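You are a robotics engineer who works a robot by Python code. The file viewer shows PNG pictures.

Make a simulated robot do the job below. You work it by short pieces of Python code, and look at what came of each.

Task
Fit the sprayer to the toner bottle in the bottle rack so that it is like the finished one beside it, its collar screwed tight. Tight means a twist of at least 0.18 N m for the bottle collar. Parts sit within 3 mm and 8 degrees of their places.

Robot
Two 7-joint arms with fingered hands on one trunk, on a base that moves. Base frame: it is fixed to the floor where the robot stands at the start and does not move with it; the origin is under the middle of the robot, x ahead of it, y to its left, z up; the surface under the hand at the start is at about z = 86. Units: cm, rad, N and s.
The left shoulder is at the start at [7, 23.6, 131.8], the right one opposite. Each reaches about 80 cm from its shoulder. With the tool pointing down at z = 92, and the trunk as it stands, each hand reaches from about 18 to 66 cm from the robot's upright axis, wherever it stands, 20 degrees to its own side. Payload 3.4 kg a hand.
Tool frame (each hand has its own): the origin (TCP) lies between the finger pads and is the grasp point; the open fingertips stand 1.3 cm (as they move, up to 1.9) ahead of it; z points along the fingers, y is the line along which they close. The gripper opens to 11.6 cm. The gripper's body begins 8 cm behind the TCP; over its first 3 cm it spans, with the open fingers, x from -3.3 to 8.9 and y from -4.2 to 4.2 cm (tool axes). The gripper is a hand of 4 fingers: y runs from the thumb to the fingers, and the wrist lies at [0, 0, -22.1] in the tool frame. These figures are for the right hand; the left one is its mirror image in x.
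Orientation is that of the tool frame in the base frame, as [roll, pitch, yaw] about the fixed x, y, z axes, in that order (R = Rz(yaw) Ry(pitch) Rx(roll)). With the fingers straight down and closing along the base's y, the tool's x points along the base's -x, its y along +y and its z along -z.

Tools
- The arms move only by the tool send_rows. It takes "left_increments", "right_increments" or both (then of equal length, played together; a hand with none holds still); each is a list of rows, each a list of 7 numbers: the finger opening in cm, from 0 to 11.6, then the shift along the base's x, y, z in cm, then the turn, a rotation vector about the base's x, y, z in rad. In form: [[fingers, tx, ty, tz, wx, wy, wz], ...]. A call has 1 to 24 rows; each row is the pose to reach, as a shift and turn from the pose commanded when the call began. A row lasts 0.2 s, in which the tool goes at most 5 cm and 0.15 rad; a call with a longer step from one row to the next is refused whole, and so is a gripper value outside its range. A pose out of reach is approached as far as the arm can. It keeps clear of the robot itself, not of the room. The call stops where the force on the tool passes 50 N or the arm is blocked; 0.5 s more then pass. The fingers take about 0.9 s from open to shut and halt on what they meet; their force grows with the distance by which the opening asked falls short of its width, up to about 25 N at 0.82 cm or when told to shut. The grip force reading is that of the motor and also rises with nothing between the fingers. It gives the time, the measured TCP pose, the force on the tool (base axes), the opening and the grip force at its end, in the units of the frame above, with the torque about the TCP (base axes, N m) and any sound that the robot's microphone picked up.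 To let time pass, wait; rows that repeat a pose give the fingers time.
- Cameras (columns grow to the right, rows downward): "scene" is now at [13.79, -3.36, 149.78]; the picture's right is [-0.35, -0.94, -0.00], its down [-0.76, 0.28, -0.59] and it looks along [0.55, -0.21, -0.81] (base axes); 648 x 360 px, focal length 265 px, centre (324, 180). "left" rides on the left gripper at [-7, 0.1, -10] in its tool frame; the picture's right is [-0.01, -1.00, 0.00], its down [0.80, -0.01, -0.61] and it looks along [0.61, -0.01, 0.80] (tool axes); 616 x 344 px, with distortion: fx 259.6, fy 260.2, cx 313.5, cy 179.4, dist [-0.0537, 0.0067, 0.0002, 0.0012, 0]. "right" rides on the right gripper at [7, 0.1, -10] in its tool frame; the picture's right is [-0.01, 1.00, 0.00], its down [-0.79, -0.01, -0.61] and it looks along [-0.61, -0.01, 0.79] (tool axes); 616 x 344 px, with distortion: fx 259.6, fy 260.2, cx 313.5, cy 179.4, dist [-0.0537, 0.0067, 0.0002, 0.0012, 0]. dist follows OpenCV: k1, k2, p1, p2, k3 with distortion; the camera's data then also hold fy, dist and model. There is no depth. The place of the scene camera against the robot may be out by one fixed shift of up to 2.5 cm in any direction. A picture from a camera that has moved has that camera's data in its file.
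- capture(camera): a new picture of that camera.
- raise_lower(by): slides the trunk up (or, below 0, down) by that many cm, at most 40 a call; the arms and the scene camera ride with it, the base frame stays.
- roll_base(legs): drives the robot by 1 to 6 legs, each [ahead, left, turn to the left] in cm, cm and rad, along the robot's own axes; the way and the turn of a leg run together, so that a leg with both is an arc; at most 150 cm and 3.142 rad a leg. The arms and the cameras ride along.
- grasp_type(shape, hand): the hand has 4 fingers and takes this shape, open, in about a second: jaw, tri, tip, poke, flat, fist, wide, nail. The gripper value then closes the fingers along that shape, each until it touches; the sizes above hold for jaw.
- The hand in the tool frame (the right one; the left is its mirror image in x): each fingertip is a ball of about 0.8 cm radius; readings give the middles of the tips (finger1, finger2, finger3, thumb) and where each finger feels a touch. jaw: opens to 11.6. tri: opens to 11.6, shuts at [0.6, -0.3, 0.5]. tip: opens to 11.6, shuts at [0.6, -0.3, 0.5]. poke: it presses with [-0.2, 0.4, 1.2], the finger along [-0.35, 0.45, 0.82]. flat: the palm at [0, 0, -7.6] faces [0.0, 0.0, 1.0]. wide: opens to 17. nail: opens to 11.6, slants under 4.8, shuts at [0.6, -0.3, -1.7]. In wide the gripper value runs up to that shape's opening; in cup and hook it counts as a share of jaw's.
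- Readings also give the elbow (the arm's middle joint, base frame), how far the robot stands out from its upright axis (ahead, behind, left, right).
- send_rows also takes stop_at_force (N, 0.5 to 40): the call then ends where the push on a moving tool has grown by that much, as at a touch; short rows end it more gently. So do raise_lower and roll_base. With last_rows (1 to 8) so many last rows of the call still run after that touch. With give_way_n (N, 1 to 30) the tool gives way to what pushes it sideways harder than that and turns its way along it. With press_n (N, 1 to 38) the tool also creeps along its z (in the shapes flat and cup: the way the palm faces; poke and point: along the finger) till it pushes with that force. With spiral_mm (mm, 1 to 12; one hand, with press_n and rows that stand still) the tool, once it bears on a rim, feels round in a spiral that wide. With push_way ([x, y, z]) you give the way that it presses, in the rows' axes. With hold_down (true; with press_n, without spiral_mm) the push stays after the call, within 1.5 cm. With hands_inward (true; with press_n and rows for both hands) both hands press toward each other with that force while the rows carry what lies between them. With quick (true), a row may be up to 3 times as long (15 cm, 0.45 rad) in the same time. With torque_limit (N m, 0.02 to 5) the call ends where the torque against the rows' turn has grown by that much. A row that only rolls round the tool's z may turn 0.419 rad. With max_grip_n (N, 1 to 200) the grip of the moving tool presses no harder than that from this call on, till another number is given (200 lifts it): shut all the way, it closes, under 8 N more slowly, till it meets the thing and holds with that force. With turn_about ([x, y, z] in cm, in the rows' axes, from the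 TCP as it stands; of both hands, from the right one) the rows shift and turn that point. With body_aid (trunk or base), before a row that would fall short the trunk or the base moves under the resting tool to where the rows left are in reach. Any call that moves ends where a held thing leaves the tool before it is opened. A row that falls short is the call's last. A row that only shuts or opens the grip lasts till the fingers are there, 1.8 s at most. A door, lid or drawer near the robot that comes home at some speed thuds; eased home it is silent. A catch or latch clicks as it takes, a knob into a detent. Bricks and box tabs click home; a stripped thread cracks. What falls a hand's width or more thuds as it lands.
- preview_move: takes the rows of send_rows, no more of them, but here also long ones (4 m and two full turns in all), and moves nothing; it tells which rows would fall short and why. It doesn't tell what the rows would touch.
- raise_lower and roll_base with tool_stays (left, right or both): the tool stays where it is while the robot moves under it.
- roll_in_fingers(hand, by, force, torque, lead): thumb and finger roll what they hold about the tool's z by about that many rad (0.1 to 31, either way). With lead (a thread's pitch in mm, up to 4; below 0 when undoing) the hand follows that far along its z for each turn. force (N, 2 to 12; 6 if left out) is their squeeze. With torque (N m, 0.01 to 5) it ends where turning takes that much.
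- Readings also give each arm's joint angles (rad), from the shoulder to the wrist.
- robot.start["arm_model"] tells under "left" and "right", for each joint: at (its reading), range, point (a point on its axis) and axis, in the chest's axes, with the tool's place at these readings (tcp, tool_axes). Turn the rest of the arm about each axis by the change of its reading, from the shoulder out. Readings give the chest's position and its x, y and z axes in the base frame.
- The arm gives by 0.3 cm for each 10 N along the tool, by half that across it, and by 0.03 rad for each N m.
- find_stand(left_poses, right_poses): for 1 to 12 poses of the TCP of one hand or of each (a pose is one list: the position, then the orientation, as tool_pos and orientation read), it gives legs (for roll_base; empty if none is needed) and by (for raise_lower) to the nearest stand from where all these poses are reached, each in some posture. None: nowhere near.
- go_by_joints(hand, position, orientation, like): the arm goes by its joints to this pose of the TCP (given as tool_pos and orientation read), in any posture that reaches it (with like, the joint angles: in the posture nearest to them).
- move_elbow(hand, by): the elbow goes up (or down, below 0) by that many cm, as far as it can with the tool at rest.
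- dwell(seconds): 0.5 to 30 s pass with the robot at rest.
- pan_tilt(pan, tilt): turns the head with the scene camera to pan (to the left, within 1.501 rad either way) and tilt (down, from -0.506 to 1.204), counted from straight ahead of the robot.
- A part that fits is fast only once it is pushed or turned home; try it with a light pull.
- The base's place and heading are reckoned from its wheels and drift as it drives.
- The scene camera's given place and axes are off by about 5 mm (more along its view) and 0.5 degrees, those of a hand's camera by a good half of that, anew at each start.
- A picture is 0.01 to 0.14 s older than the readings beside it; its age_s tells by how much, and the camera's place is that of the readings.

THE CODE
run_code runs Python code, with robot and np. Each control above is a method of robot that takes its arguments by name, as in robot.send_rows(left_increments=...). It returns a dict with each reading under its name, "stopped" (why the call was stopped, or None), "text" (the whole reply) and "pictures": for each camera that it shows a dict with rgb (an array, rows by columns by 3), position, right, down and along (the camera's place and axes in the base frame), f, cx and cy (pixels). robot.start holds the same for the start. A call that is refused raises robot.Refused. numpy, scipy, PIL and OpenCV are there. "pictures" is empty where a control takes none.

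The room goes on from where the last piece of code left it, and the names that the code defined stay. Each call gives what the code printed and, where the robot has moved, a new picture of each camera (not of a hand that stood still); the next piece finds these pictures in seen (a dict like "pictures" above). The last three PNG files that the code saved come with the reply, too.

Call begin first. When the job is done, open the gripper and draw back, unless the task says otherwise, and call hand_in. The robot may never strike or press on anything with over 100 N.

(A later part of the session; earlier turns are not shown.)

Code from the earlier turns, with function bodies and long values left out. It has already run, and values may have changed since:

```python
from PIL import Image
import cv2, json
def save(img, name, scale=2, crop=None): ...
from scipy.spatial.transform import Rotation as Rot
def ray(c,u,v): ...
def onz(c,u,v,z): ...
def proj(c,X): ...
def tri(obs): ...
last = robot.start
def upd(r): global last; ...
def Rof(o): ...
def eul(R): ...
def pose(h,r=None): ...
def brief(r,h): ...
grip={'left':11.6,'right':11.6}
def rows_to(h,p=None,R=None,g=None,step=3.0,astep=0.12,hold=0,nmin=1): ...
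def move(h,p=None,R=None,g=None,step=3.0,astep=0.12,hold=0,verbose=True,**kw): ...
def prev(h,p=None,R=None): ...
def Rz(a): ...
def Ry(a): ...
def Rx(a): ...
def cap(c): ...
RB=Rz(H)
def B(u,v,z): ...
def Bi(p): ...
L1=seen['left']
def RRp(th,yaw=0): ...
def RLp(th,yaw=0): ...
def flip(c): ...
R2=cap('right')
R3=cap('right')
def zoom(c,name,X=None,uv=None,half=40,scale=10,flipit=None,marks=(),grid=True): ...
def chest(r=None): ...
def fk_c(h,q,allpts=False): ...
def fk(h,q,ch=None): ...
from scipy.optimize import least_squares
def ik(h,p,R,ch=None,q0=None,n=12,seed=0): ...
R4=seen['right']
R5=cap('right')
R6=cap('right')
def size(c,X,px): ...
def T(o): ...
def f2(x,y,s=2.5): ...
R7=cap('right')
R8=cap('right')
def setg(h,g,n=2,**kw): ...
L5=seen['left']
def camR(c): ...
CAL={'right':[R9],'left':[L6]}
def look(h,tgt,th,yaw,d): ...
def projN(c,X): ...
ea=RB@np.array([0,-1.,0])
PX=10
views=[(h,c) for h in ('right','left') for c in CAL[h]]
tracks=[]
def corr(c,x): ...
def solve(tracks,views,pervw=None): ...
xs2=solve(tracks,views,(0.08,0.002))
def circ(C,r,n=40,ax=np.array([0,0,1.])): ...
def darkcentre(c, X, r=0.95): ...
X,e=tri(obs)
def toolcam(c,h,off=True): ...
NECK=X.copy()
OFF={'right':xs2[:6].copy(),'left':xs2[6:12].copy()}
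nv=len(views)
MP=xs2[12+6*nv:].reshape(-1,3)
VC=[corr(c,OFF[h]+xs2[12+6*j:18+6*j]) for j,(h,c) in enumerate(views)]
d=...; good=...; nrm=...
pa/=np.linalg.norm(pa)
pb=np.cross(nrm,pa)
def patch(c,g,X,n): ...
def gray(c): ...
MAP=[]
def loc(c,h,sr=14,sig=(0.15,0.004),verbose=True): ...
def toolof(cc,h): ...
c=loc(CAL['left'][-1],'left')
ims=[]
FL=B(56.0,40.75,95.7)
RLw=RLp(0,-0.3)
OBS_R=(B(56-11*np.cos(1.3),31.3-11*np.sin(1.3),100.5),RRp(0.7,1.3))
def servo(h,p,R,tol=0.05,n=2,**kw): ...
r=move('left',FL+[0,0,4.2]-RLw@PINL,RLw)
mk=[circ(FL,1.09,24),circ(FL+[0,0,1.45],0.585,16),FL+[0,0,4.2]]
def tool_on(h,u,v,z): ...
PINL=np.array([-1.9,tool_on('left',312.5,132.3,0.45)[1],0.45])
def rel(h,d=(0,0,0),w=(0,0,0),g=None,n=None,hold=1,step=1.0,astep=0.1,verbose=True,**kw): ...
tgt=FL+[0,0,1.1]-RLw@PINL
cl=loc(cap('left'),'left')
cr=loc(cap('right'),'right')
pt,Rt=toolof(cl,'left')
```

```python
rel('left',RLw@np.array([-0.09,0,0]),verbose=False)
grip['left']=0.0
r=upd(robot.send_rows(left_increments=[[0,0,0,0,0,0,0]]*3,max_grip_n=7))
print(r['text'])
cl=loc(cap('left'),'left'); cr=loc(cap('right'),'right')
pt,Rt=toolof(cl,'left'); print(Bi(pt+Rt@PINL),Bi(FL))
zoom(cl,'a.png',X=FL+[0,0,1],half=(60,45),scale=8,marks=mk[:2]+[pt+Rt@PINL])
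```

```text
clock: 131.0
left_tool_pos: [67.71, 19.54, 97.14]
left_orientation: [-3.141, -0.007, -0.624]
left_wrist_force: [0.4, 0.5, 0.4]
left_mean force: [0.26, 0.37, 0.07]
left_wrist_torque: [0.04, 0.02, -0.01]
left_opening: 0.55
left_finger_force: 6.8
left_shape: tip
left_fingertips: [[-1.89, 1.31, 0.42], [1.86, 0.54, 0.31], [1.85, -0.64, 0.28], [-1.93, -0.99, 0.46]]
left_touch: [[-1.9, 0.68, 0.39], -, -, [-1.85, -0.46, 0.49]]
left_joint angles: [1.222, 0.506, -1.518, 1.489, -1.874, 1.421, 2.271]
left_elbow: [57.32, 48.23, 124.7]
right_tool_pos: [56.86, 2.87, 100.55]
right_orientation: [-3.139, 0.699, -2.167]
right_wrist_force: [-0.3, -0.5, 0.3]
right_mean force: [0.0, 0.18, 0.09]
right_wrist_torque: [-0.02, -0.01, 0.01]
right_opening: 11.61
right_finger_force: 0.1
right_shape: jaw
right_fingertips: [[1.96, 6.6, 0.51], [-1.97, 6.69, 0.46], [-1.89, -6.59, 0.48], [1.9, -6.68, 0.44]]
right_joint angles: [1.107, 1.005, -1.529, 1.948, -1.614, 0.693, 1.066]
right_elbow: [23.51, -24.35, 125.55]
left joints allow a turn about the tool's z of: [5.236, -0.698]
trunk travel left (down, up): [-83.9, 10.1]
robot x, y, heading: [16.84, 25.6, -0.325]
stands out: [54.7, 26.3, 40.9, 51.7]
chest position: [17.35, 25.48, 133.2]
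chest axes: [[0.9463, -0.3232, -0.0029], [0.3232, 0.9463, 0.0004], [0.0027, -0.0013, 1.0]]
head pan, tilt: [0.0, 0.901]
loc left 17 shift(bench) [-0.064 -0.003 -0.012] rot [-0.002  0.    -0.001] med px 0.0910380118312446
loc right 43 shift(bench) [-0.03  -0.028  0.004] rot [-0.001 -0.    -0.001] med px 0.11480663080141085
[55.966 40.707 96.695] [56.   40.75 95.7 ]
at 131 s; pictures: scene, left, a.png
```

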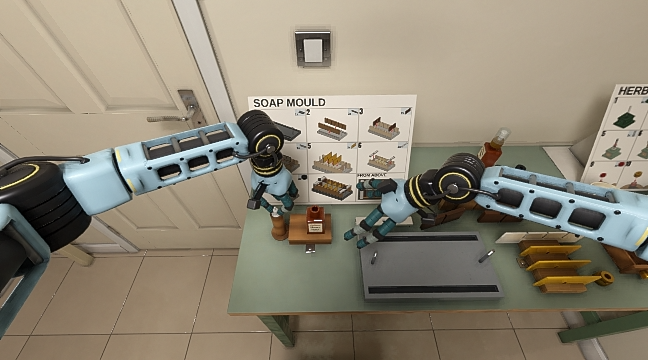

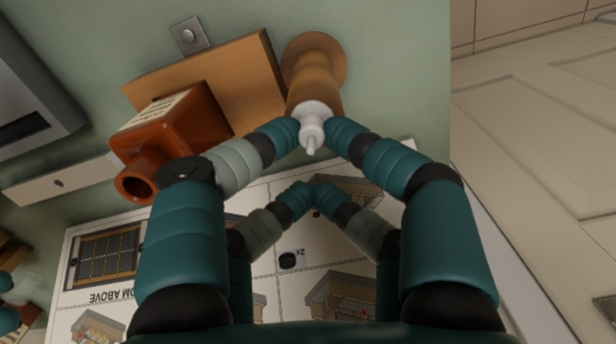

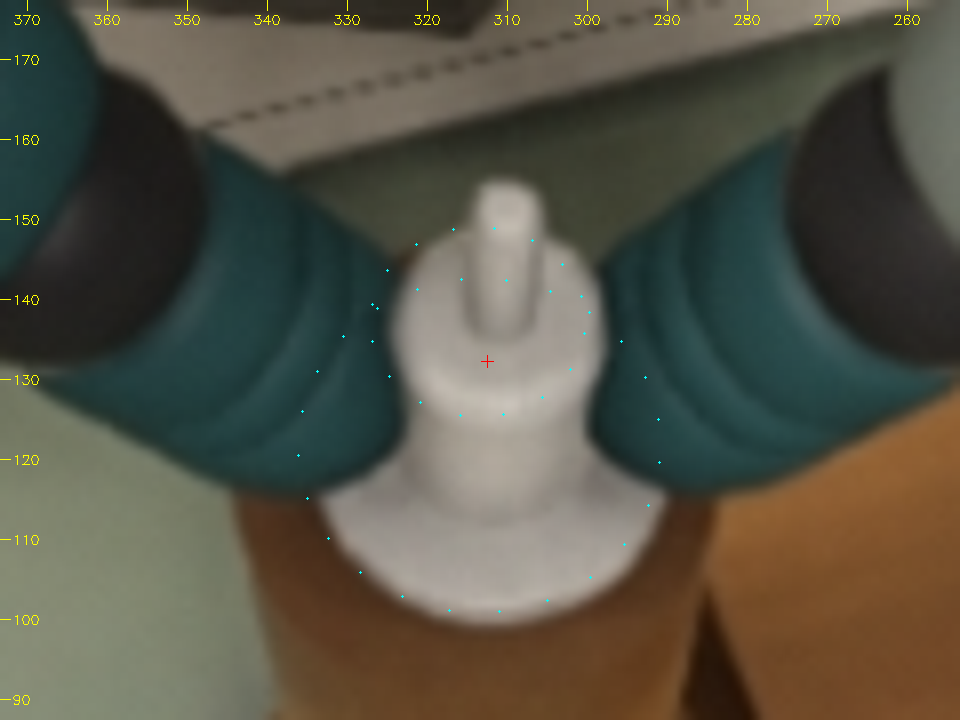

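```python
r=rel('left',[0,0,5],step=0.5,stop_at_force=5); print(r['left_touch'])
c1=loc(cap('right'),'right')
r=rel('left',[0,0,8],step=0.8,stop_at_force=5); print(r['left_touch'])
cl=loc(cap('left'),'left'); cr=loc(cap('right'),'right')
zoom(c1,'a.png',X=FL+[0,0,4],half=(50,55),scale=8)
zoom(cr,'b.png',X=FL+[0,0,7],half=(50,75),scale=7)
```

```text
left pos [67.69, 19.54, 102.23] ori [-3.141, -0.009, -0.624] F [0.0, -0.9, -0.3] T [0.02, -0.03, 0.03] open 0.53 gf 7.1 | stopped: None
[[-1.9, 0.73, 0.38], None, None, [-1.93, -0.5, 0.59]]
loc right 41 shift(bench) [-0.029 -0.028  0.027] rot [-0.001 -0.001  0.   ] med px 0.12060507695626654
left pos [67.8, 19.63, 110.21] ori [-3.141, -0.009, -0.624] F [0.1, -0.2, -0.4] T [0.04, 0.0, -0.03] open 0.53 gf 6.6 | stopped: None
[[-1.89, 0.68, 0.4], None, None, [-1.87, -0.52, 0.55]]
loc left 15 shift(bench) [ 0.117 -0.061  0.028] rot [ 0.005 -0.    -0.001] med px 0.06908543551556079
loc right 47 shift(bench) [-0.031 -0.028  0.008] rot [-0.001 -0.001 -0.   ] med px 0.1093710267286383
at 137 s; pictures: scene, left, a.png, b.png
```

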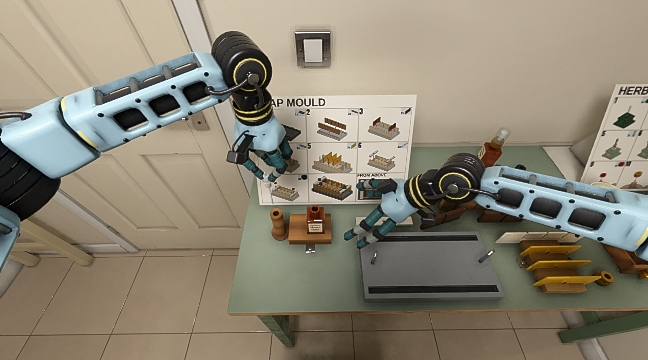

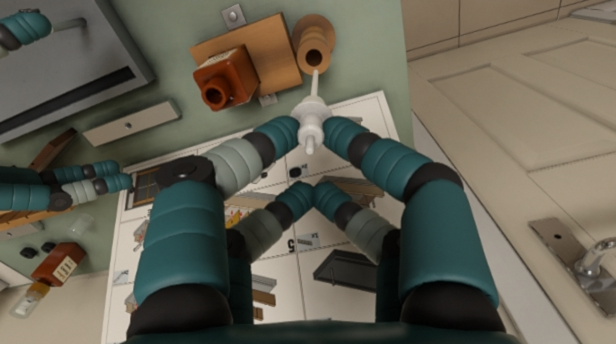

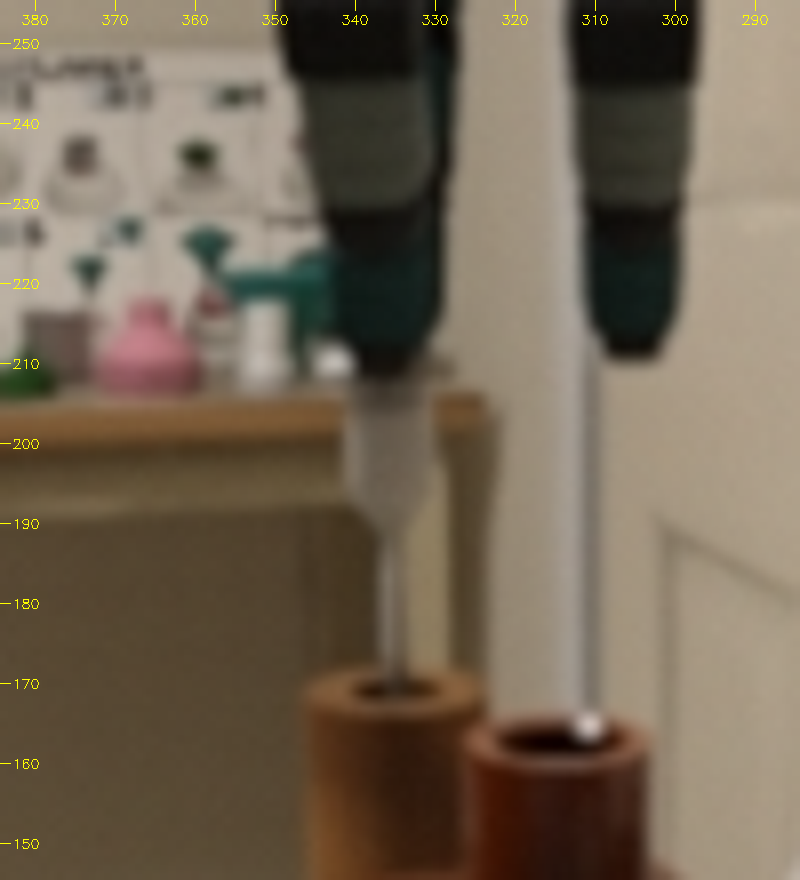

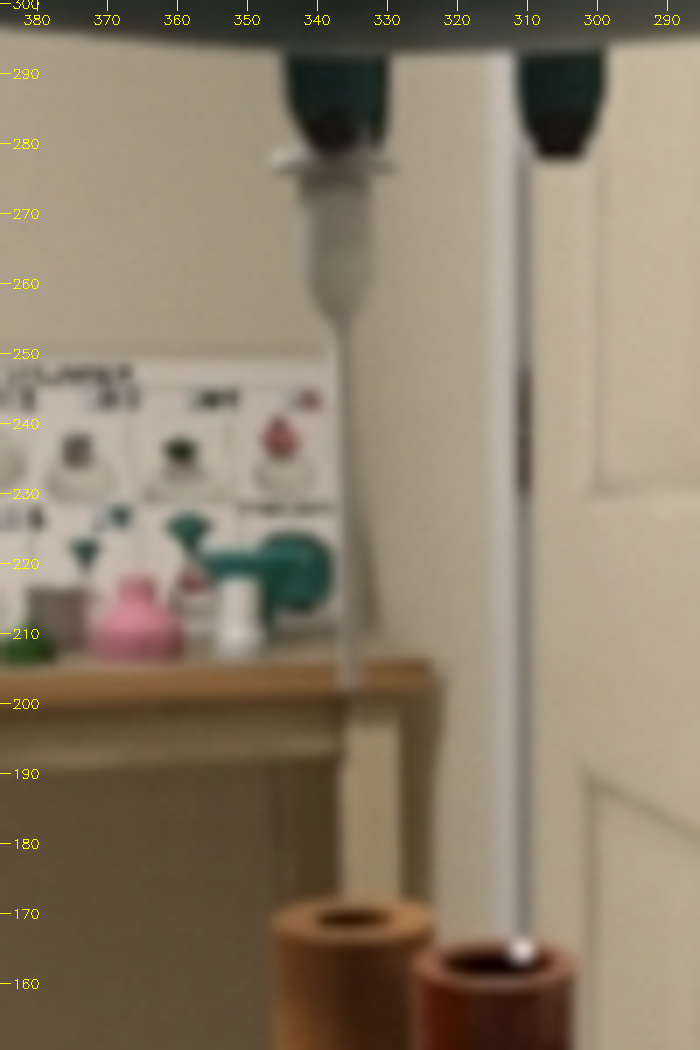

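```python
pt,Rt=toolof(cl,'left'); pin=pt+Rt@PINL
r=rel('left',(NECK-pin)*[1,1,0],step=1.0)
cl=loc(cap('left'),'left'); cr=loc(cap('right'),'right')
pt,Rt=toolof(cl,'left'); pin=pt+Rt@PINL; print(Bi(pin),Bi(NECK))
mk=[circ(NECK,0.72,16),NECK+[0,0,2.3],NECK+[0,0,8]]
zoom(cl,'a.png',X=NECK+[0,0,6],half=(40,50),scale=10,marks=mk)
zoom(cr,'b.png',X=NECK+[0,0,5],half=(45,70),scale=8,marks=mk)
```

```text
left pos [64.81, 10.61, 110.25] ori [-3.141, -0.007, -0.624] F [-1.3, -0.2, -0.3] T [0.03, -0.01, 0.0] open 0.53 gf 6.8 | stopped: None
loc left 22 shift(bench) [ 0.04  -0.063 -0.105] rot [-0.     0.     0.001] med px 0.09204014065971933
loc right 48 shift(bench) [-0.117 -0.149  0.102] rot [-0.001 -0.001  0.001] med px 0.10168182228478884
[ 56.034  31.285 109.748] [56.007 31.305 97.268]
at 140 s; pictures: scene, left, a.png, b.png
```

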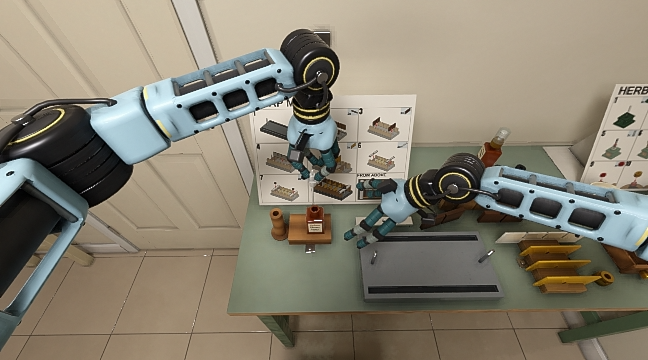

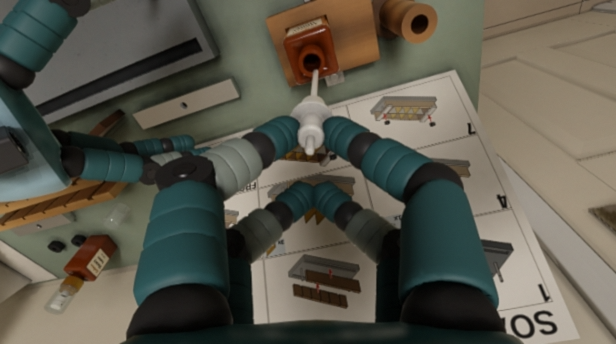

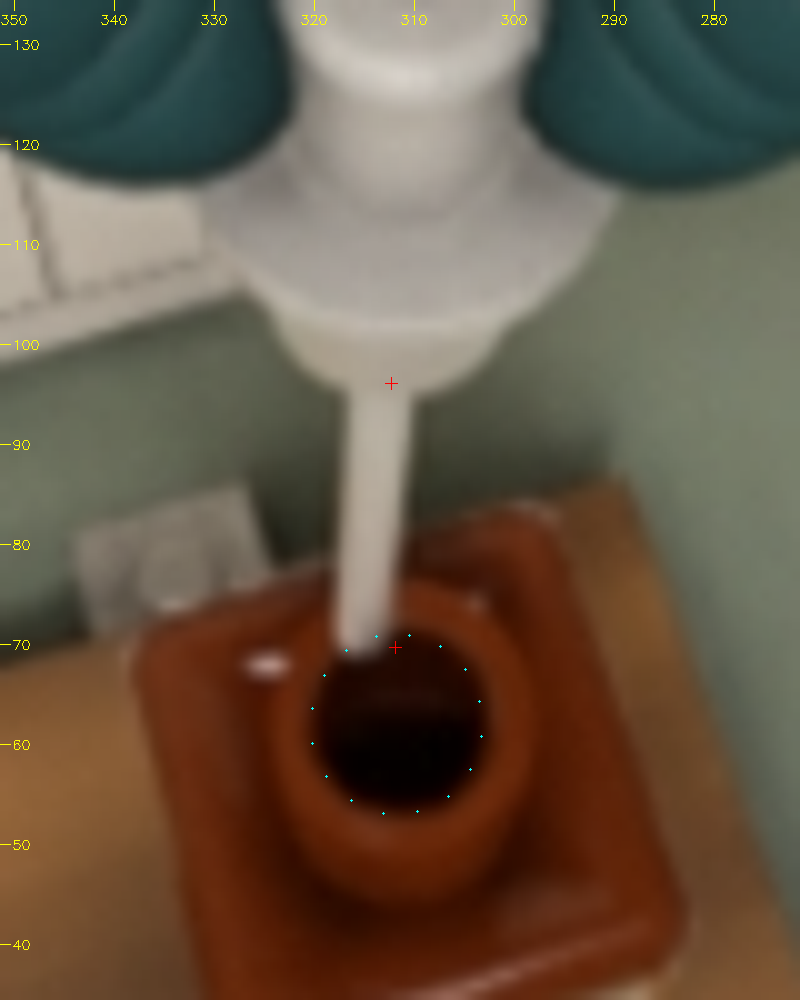

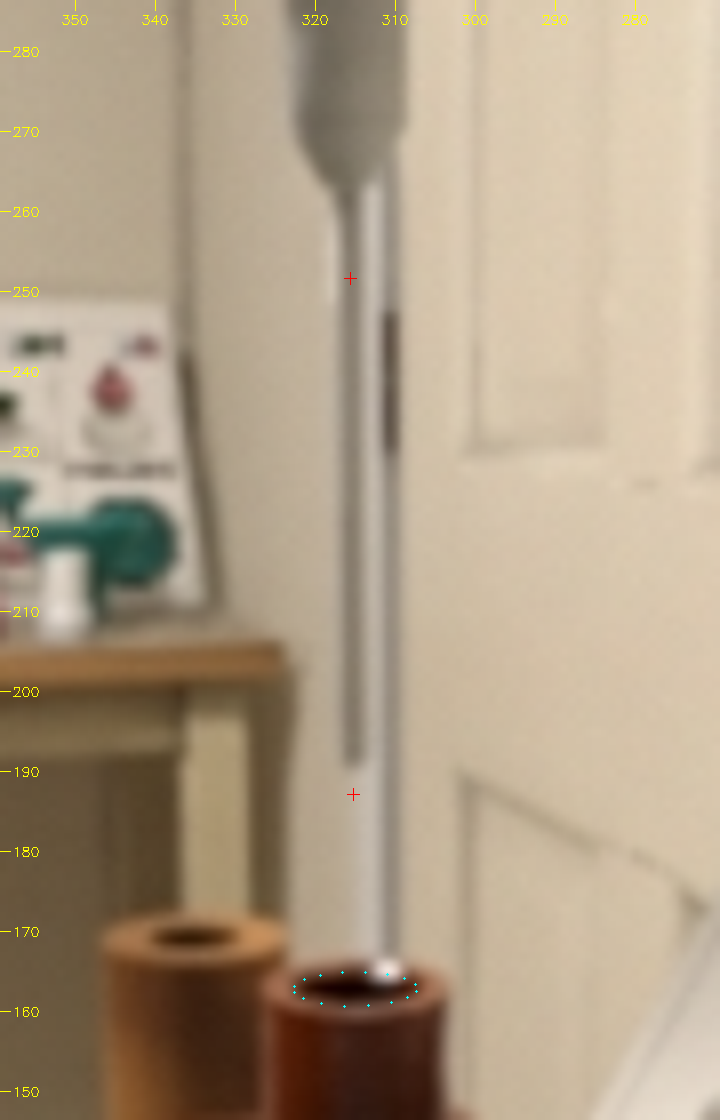

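```python
TIP,e=tri([(cl,315.3,70.8),(cr,315.3,190.5)]); print('tip',Bi(TIP),e)
top=pin+Rt@np.array([0,0.03,0])
ax=(top-TIP)/np.linalg.norm(top-TIP); print('axis',RB.T@ax)
TIP_T=Rt.T@(TIP-pt); TOP_T=Rt.T@(top-pt); print(TIP_T,TOP_T)
w=np.cross(ax,[0,0,1.]); Rins=Rot.from_rotvec(w).as_matrix()@Rt
cl=servo('left',NECK+[0,0,1.0]-Rins@TIP_T,Rins,n=1)
cr=loc(cap('right'),'right')
mk=[circ(NECK,0.72,16),NECK+[0,0,1.0],NECK+[0,0,8]]
zoom(cl,'a.png',X=NECK+[0,0,4],half=(30,35),scale=10,marks=mk)
zoom(cr,'b.png',X=NECK+[0,0,4],half=(35,60),scale=7,marks=mk)
```

```text
tip [56.081 31.552 99.839] [0.01, 0.01]
axis [-0.006 -0.03   1.   ]
[-1.977 -0.122 10.359] [-1.9    0.155  0.45 ]
  servo err [-0.013  0.068 -1.563] [-0.03   0.006 -0.   ]
  servo err [ 0.066 -0.039 -0.029] [-0.001 -0.004  0.002]
loc right 49 shift(bench) [-0.094 -0.122  0.093] rot [-0.001 -0.001  0.   ] med px 0.10179399386561272
at 141 s; pictures: scene, left, a.png, b.png
```

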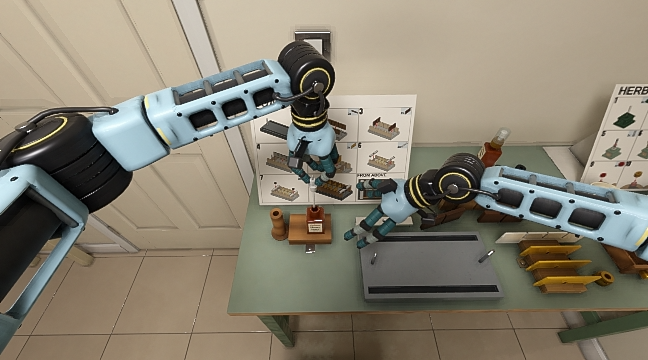

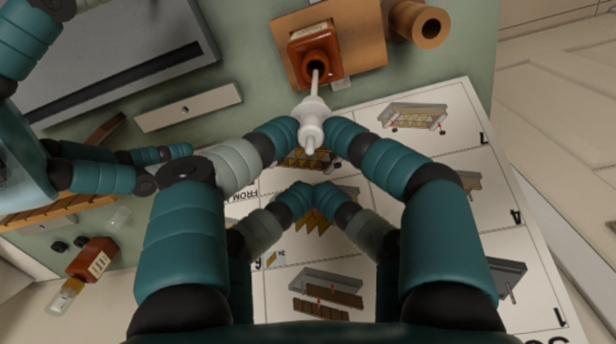

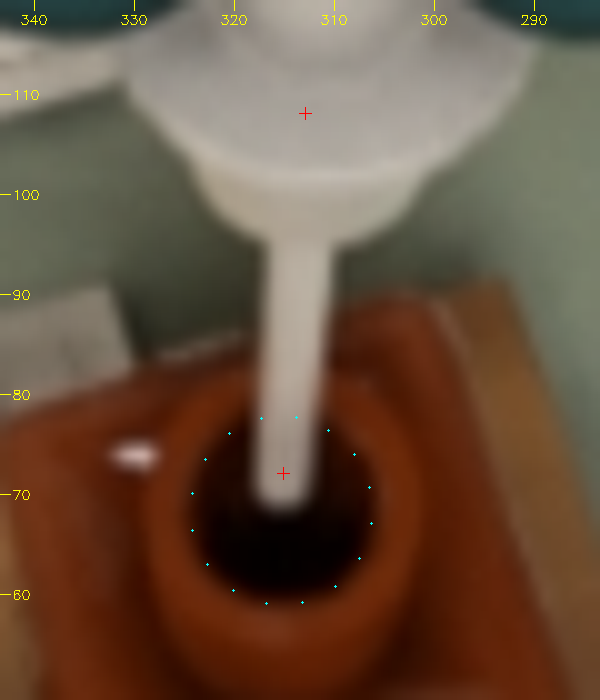

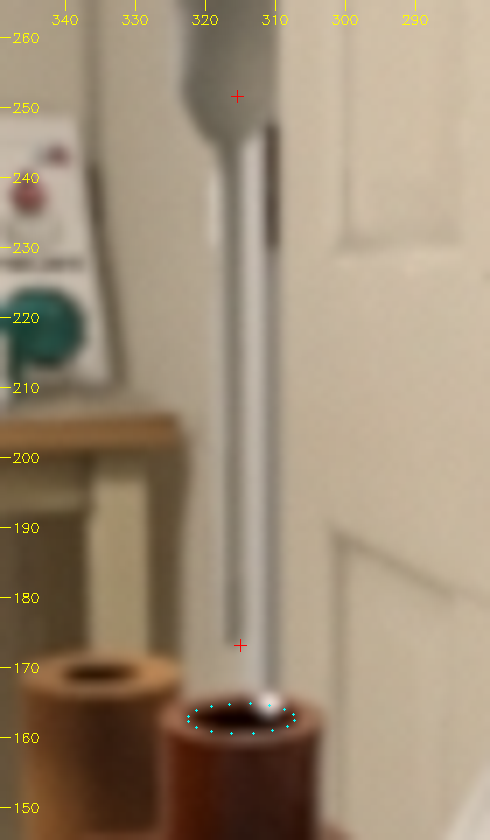

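```python
r=rel('left',B(0.07,-0.02,-6.5),step=0.5,stop_at_force=3)
cl=loc(cap('left'),'left'); cr=loc(cap('right'),'right')
pt,Rt=toolof(cl,'left'); print(Bi(pt+Rt@TOP_T),Bi(pt+Rt@TIP_T),Bi(NECK))
mk=[circ(NECK,0.72,16),circ(NECK,1.075,24),NECK+[0,0,1.0],NECK+[0,0,2.5]]
zoom(cl,'a.png',X=NECK+[0,0,2],half=(35,35),scale=10,marks=mk)
zoom(cr,'b.png',X=NECK+[0,0,2],half=(35,35),scale=10,marks=mk)
```

```text
left pos [64.78, 10.83, 102.19] ori [3.116, -0.005, -0.625] F [-1.1, -1.1, 0.9] T [0.01, 0.0, -0.01] open 0.56 gf 6.7 | stopped: None
loc left 16 shift(bench) [ 0.06  -0.071  0.035] rot [ 0.001  0.002 -0.001] med px 0.1114496059452108
loc right 49 shift(bench) [-0.128 -0.143  0.045] rot [-0.002 -0.001 -0.002] med px 0.11701694858784606
[ 56.029  31.312 101.664] [56.007 31.343 91.751] [56.007 31.305 97.268]
at 144 s; pictures: scene, left, a.png, b.png
```

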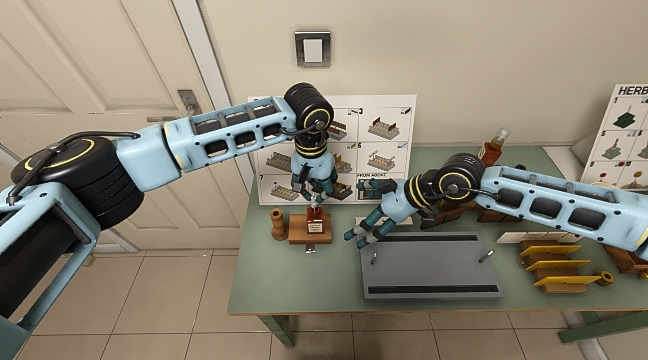

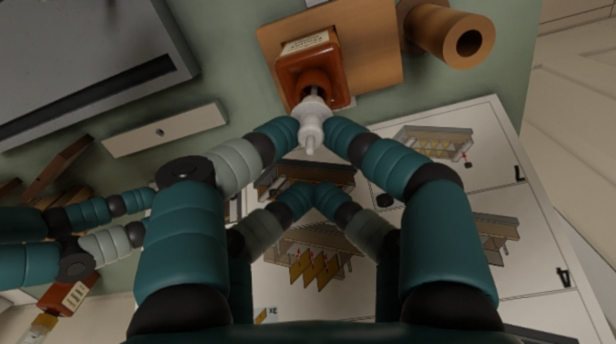

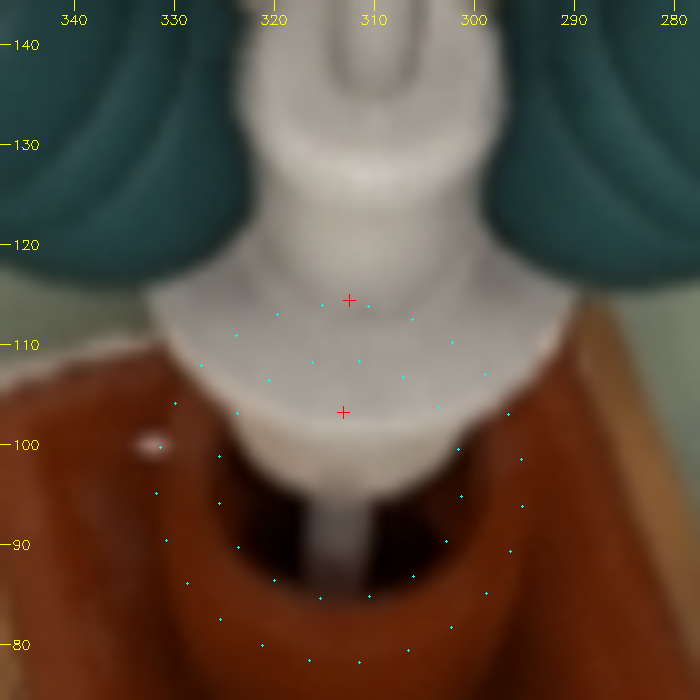

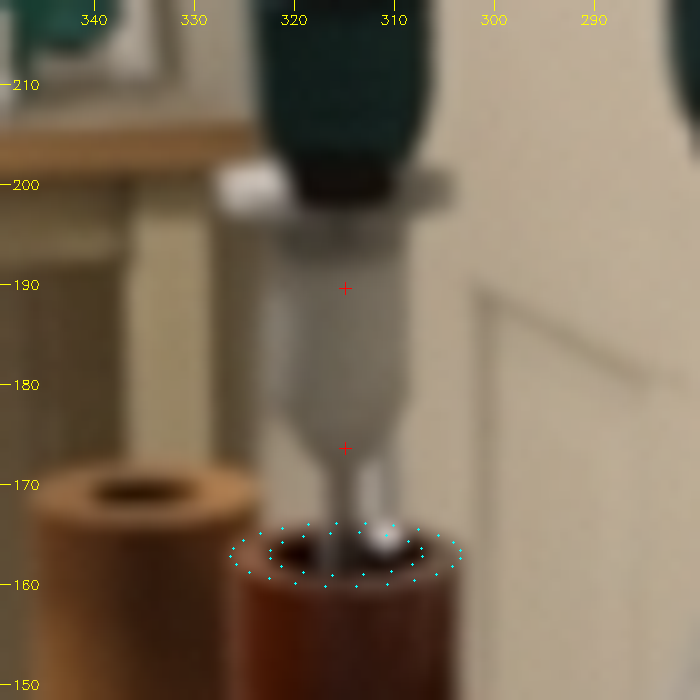

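```python
r=rel('left',B(0.02,0,-2.6),step=0.3,stop_at_force=3)
r=rel('left',B(0,0,-0.8),step=0.1,stop_at_force=2)
r=upd(robot.dwell(seconds=1)); print(r['left_mean force'],r['left_touch'])
cl=loc(cap('left'),'left'); cr=loc(cap('right'),'right')
pt,Rt=toolof(cl,'left'); print(Bi(pt+Rt@TOP_T),Bi(pt+Rt@TIP_T),Bi(NECK))
zoom(cl,'a.png',X=NECK+[0,0,1],half=(35,35),scale=10,marks=mk[1:2])
zoom(cr,'b.png',X=NECK+[0,0,0],half=(35,35),scale=10,marks=mk[1:2])
```

```text
left pos [64.85, 10.84, 99.59] ori [3.116, -0.005, -0.625] F [-0.4, -0.3, -0.2] T [-0.01, -0.03, 0.02] open 0.56 gf 6.7 | stopped: None
left pos [64.72, 10.65, 98.96] ori [3.116, -0.005, -0.625] F [-0.5, -0.4, -0.6] T [0.0, 0.02, -0.03] open 0.58 gf 7.6 | stopped: stopped in row 9 (left hand): the force on the tool changed by as much as was asked; the commanded pose now lies on the row's line, as far along as the tool got
[0.12, 0.23, 0.16] [[-1.91, 0.66, 0.38], None, None, [-1.79, -0.49, 0.49]]
loc left 14 shift(bench) [0.078 0.01  0.109] rot [ 0.003 -0.    -0.001] med px 0.1216107979183505
loc right 48 shift(bench) [-0.129 -0.144  0.056] rot [-0.002 -0.001 -0.001] med px 0.12450919051320852
[56.055 31.381 98.461] [55.995 31.399 88.548] [56.007 31.305 97.268]
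at 150 s; pictures: scene, left, a.png, b.png
```

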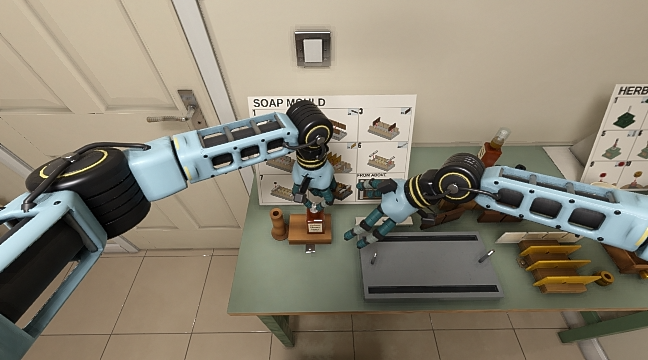

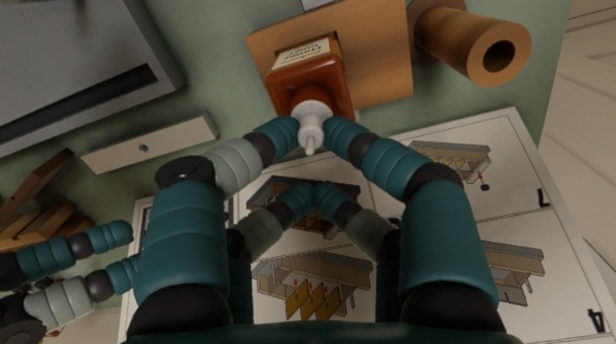

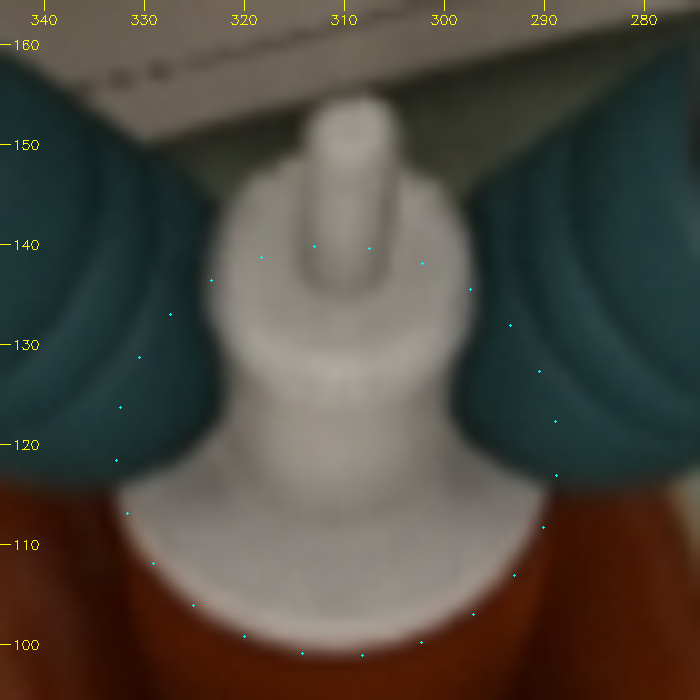

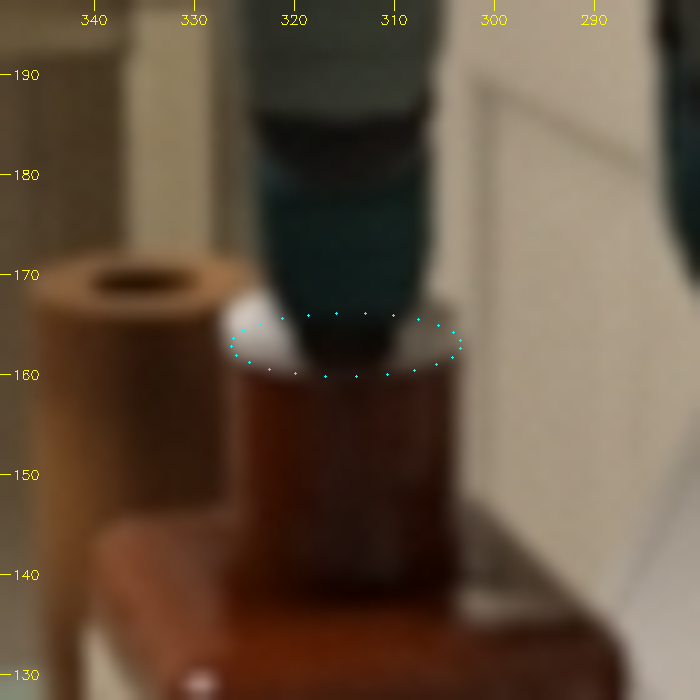

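```python
rows=[[g,0,0,0,0,0,0] for g in (0.8,1.2,1.6,2.2,3.0,3.5,3.5)]
grip['left']=3.5
r=upd(robot.send_rows(left_increments=rows)); brief(r,'left')
r=rel('left',[0,0,7],step=1.0)
cl=loc(cap('left'),'left'); cr=loc(cap('right'),'right')
FL2=NECK+[0,0,0.2]
mk=[circ(FL2,1.09,24),circ(FL2+[0,0,1.45],0.585,16),FL2+[0,0,2.6]]
zoom(cl,'a.png',X=NECK+[0,0,1],half=(35,35),scale=10,marks=mk)
zoom(cr,'b.png',X=NECK+[0,0,0],half=(35,35),scale=10,marks=mk)
```

```text
left pos [64.72, 10.65, 98.97] ori [3.116, -0.005, -0.625] F [-0.3, 0.3, -0.6] T [-0.02, -0.02, 0.01] open 3.47 gf 0.1 | stopped: None
left pos [64.88, 10.79, 105.95] ori [3.116, -0.005, -0.625] F [-0.1, 0.2, 0.0] T [0.0, 0.01, 0.0] open 3.48 gf 0.0 | stopped: None
loc left 22 shift(bench) [0.074 0.024 0.041] rot [ 0.     0.001 -0.   ] med px 0.06193545006541967
loc right 49 shift(bench) [-0.142 -0.143  0.055] rot [-0.002 -0.001 -0.002] med px 0.10829166805757495
at 155 s; pictures: scene, left, a.png, b.png
```

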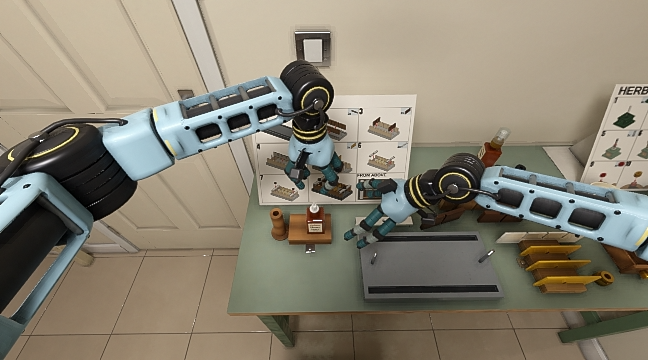

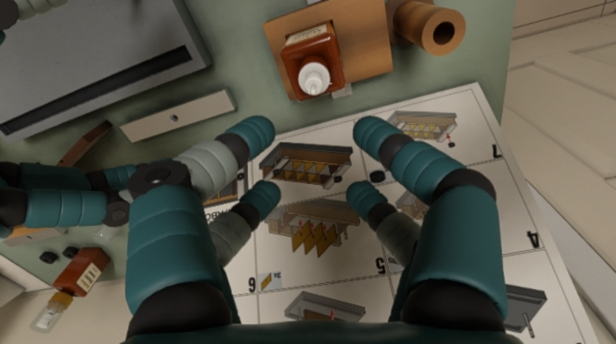

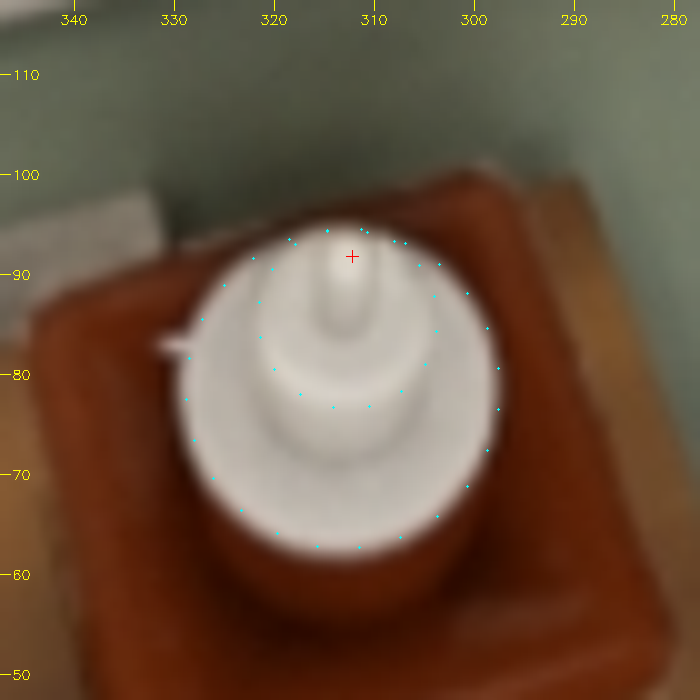

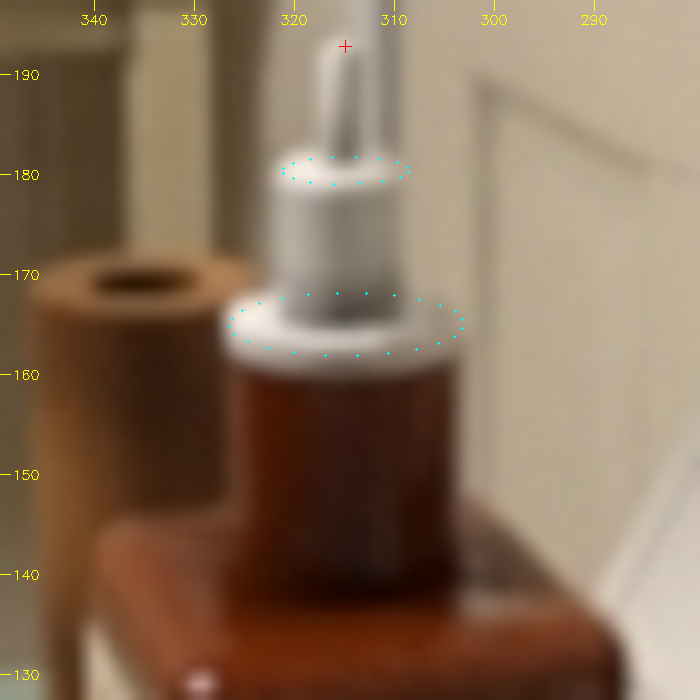

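```python
k3,k2,k4,k7,k8=[corr(c,OFF['right']) for c in (R3,R2,R4,R7,R8)]
FT,e=tri([(k3,313,180.3),(k2,311,162.2),(k4,341,167),(k7,262.5,172.8),(k8,307.5,196.7),(corr(L5,OFF['left']),35.8,305.4),(corr(L1,OFF['left']),65.8,253)]); print(Bi(FT),e)
def cyl(c,C,r,u,v):
    p,d=ray(c,u,v); q=(p-C)[:2]; a=d[:2]@d[:2]; b=2*q@d[:2]; cc_=q@q-r*r
    t=(-b-np.sqrt(max(b*b-4*a*cc_,0)))/(2*a); return (p+t*d)[2]
for nm,px,v in (('cap',36.5,183),('button',18,178),('collar low',33.5,135),('collar up',27.5,150),('body',13.5,155)):
    X=FT.copy(); 
    for _ in range(5): X[2]+= (v-proj(k3,X)[1])/11
    print(nm,size(k3,X,px))
Z=dict(btn_top=cyl(k3,FT,0.8,313,176),btn_bot=cyl(k3,FT,0.8,313,158.5),col_top=cyl(k3,FT,1.27,313,146),col_step=cyl(k3,FT,1.55,313,136),col_bot=cyl(k3,FT,1.55,313,119.5),cap_top=cyl(k3,FT,1.55,313,178))
print({k:round(v-FT[2],2) for k,v in Z.items()})
def rings(C,spec): return [circ(C+[0,0,z],r,36) for z,r in spec]
spec=[(0,0.8),(-1.55,0.8),(-2.6,1.27),(-3.45,1.55),(-5.2,1.55),(0.55,1.55)]
a=zoom(k3,'a.png',X=FT+[0,0,-2.8],half=(30,45),scale=10,marks=rings(FT,spec))
b=zoom(k7,'a.png',X=FT+[0,0,-2.8],half=(30,45),scale=10,marks=rings(FT,spec))
Image.fromarray(np.hstack([a,b])).save('a.png')
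print('fin foot',Bi(onz(k3,*f2(797,755),85.2)),T([(k3,*f2(797,755)),(k2,*f2(789,670))]))
k5,k6=[corr(c,OFF['right']) for c in (R5,R6)]
print('table',T([(k5,*f2(647,513)),(k6,*f2(666,322))]),T([(k5,*f2(448,602)),(k6,*f2(511,380))]),'button',T([(k5,314.2,74.3),(k6,314.8,180.0)]))
```

```text
[ 79.059 -21.645 100.374] [0.07, 0.12, 0.1, 0.18, 0.12, 0.19, 0.04]
cap 3.0898870568476355
button 1.5368886253723535
collar low 3.0892504928153164
collar up 2.466963329512579
body 1.2001872617272185
{'btn_top': np.float64(0.02), 'btn_bot': np.float64(-1.61), 'col_top': np.float64(-2.56), 'col_step': np.float64(-3.37), 'col_bot': np.float64(-5.09), 'cap_top': np.float64(0.54)}
fin foot [ 77.449 -23.382  85.2  ] (array([ 77.124, -23.386,  85.703]), [0.06, 0.06])
table (array([ 62.36 , -32.649,  86.161]), [0.04, 0.04]) (array([ 58.225, -25.027,  86.285]), [0.03, 0.03]) button (array([ 55.196, -37.276,  87.659]), [0.04, 0.04])
at 155 s; pictures: a.png
```

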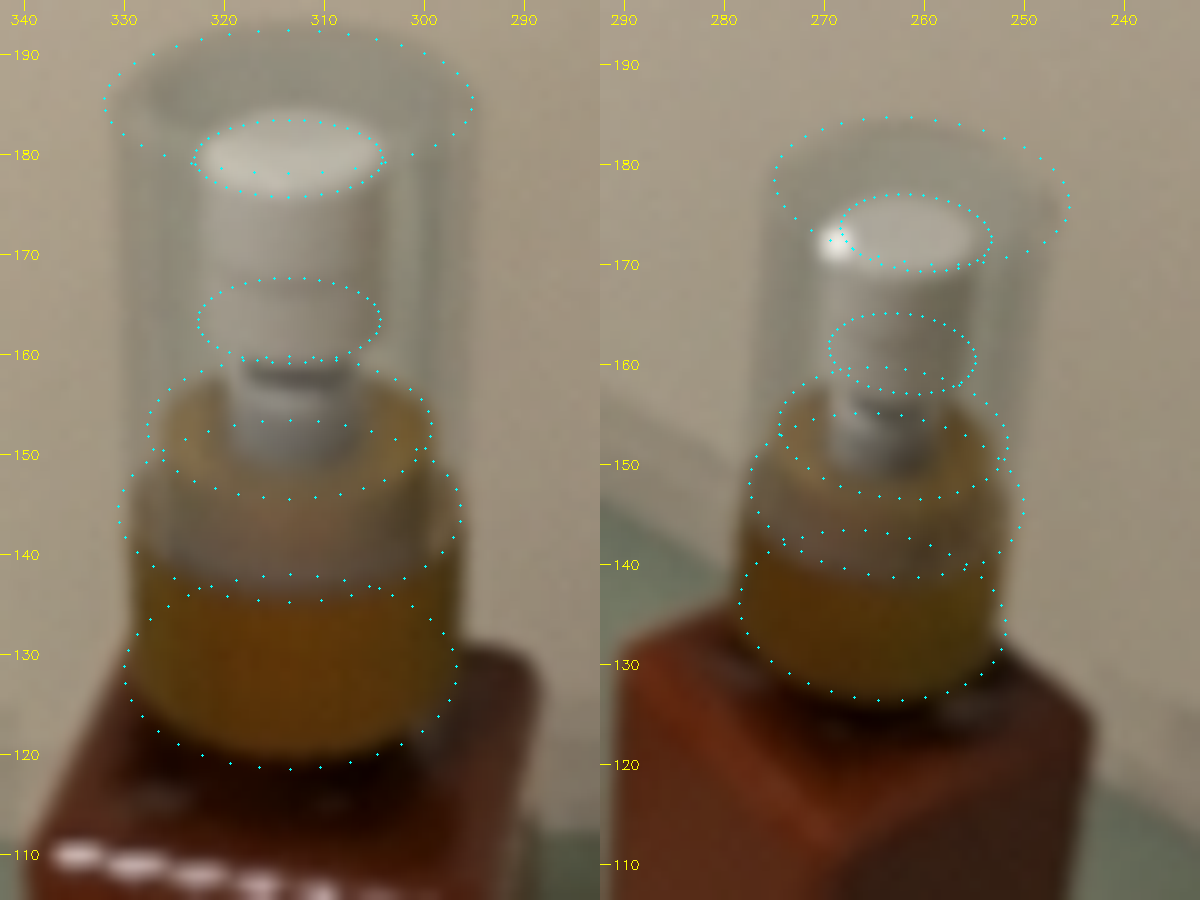

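```python
r=move('left',B(46,50,113),RLp(0,-0.5),g=11.6)
r=move('right',B(50,14,108),RRp(0.4,1.3))
r=move('right',B(44,0,112),RRp(0,1.0))
r=upd(robot.roll_base(legs=[[0,-28,0]]))
print(r['robot x, y, heading'],Bi([*r['robot x, y, heading'][:2],0]),r['stopped'])
print(Bi(pose('left')[0]),Bi(pose('right')[0]))
r=move('right',B(42.5,-36.3,101),RRp(0,np.pi/2),g=6.0)
print(r['right_joint angles'],Bi(r['right_elbow']))
ca=corr(cap('right'),OFF['right'])
zoom(ca,'a.png',X=B(42.45,-36.4,88),half=(35,35),scale=12,marks=rings(B(42.45,-36.4,86),[(2.53,1.22),(2.53,0.6),(0,1.52),(1.72,1.52)]))
```

```text
left pos [59.5, 32.79, 112.98] ori [3.139, -0.002, -0.825] F [-0.2, -0.2, -0.5] T [-0.01, 0.0, 0.0] open 11.64 gf 0.0 | stopped: None
right pos [51.68, -2.65, 108.01] ori [-3.14, 0.397, -2.165] F [0.5, 0.0, -0.2] T [0.0, 0.02, 0.02] open 11.61 gf 0.2 | stopped: None
right pos [41.81, -14.01, 112.05] ori [3.136, 0.004, -2.468] F [-0.2, -1.9, 0.4] T [0.01, 0.03, 0.01] open 11.61 gf 0.1 | stopped: None
[8.32, -0.54, -0.332] [8.057 2.145 0.   ] None
[ 45.954  22.617 112.87 ] [ 43.966 -27.353 112.13 ]
right pos [28.52, -48.24, 100.85] ori [3.14, 0.003, -1.893] F [0.4, 0.4, 0.4] T [-0.01, 0.0, 0.0] open 5.95 gf 0.0 | stopped: None
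[1.197, 1.62, -1.548, 2.135, -1.747, 1.264, 0.536] [ 16.508 -48.93  132.5  ]
at 165 s; pictures: scene, right, left, a.png
```

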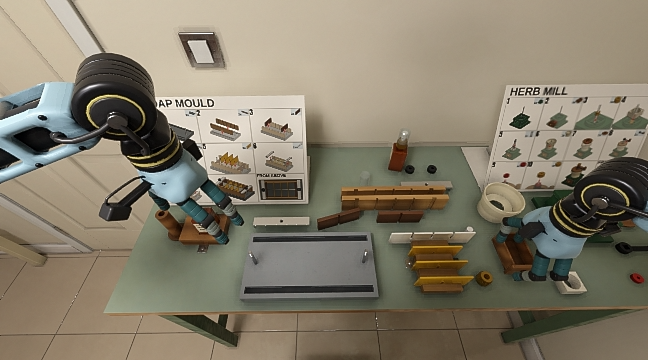

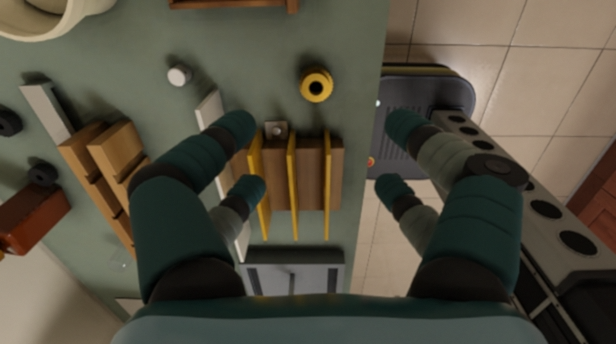

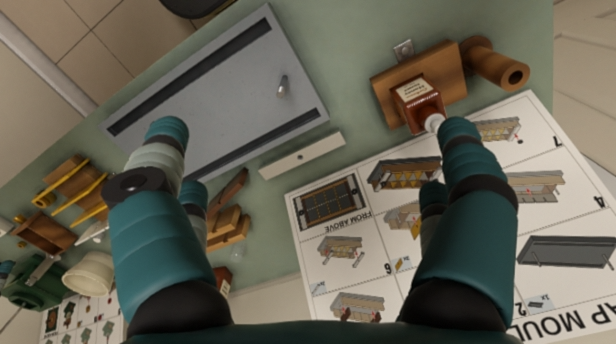

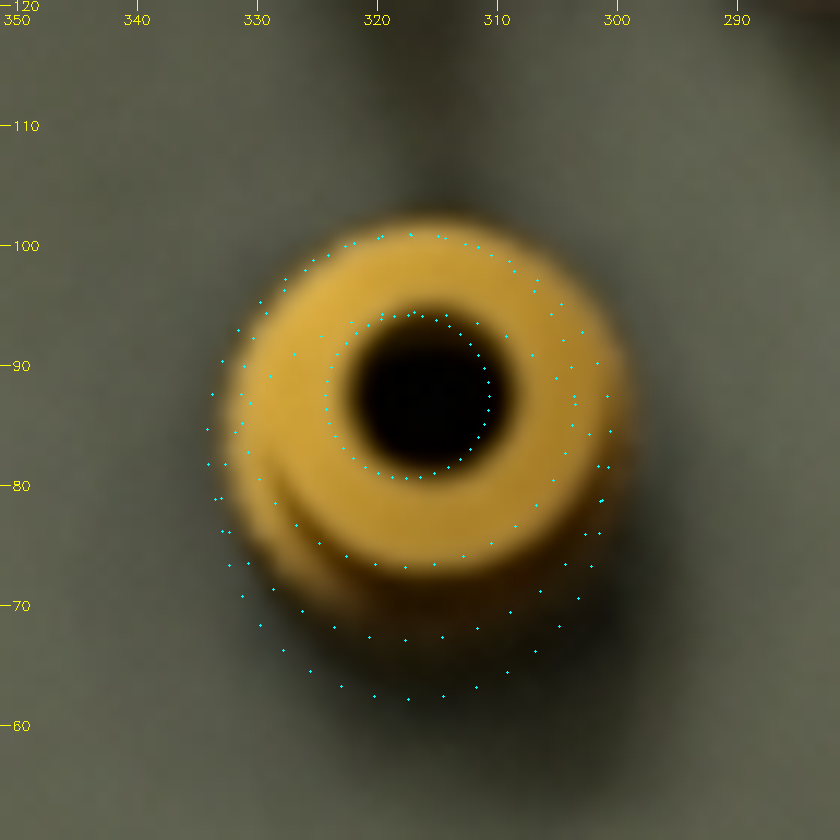

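```python
r=move('right',B(43,-43,98),RRp(0.1,np.pi/2))
cb=corr(cap('right'),OFF['right'])
C0=onz(ca,315.4,87.7,88.5); print(Bi(C0))
r=move('right',C0*[1,1,0]+[0,0,97],RRp(0,np.pi/2),verbose=False)
r=move('right',C0*[1,1,0]+[0,0,92],RRp(0,np.pi/2),step=1.5)
cc=corr(cap('right'),OFF['right'])
spec=[(0,1.22),(0,0.63),(-2.53,1.52),(-0.81,1.52)]
a=zoom(cb,'a.png',X=C0-[0,0,1],half=(35,35),scale=10,marks=rings(C0,spec))
b=zoom(cc,'a.png',X=C0-[0,0,1],half=(35,35),scale=10,marks=rings(C0,spec))
Image.fromarray(np.hstack([a,b])).save('a.png')
```

```text
right pos [27.15, -54.64, 98.05] ori [3.141, 0.099, -1.901] F [0.1, -0.5, 0.0] T [-0.01, 0.01, -0.02] open 5.98 gf 0.1 | stopped: None
[ 42.633 -36.372  88.5  ]
right pos [28.98, -47.92, 91.89] ori [3.136, 0.002, -1.892] F [0.3, 0.4, 0.4] T [0.01, 0.02, 0.01] open 5.98 gf 0.0 | stopped: None
at 170 s; pictures: scene, right, a.png
```

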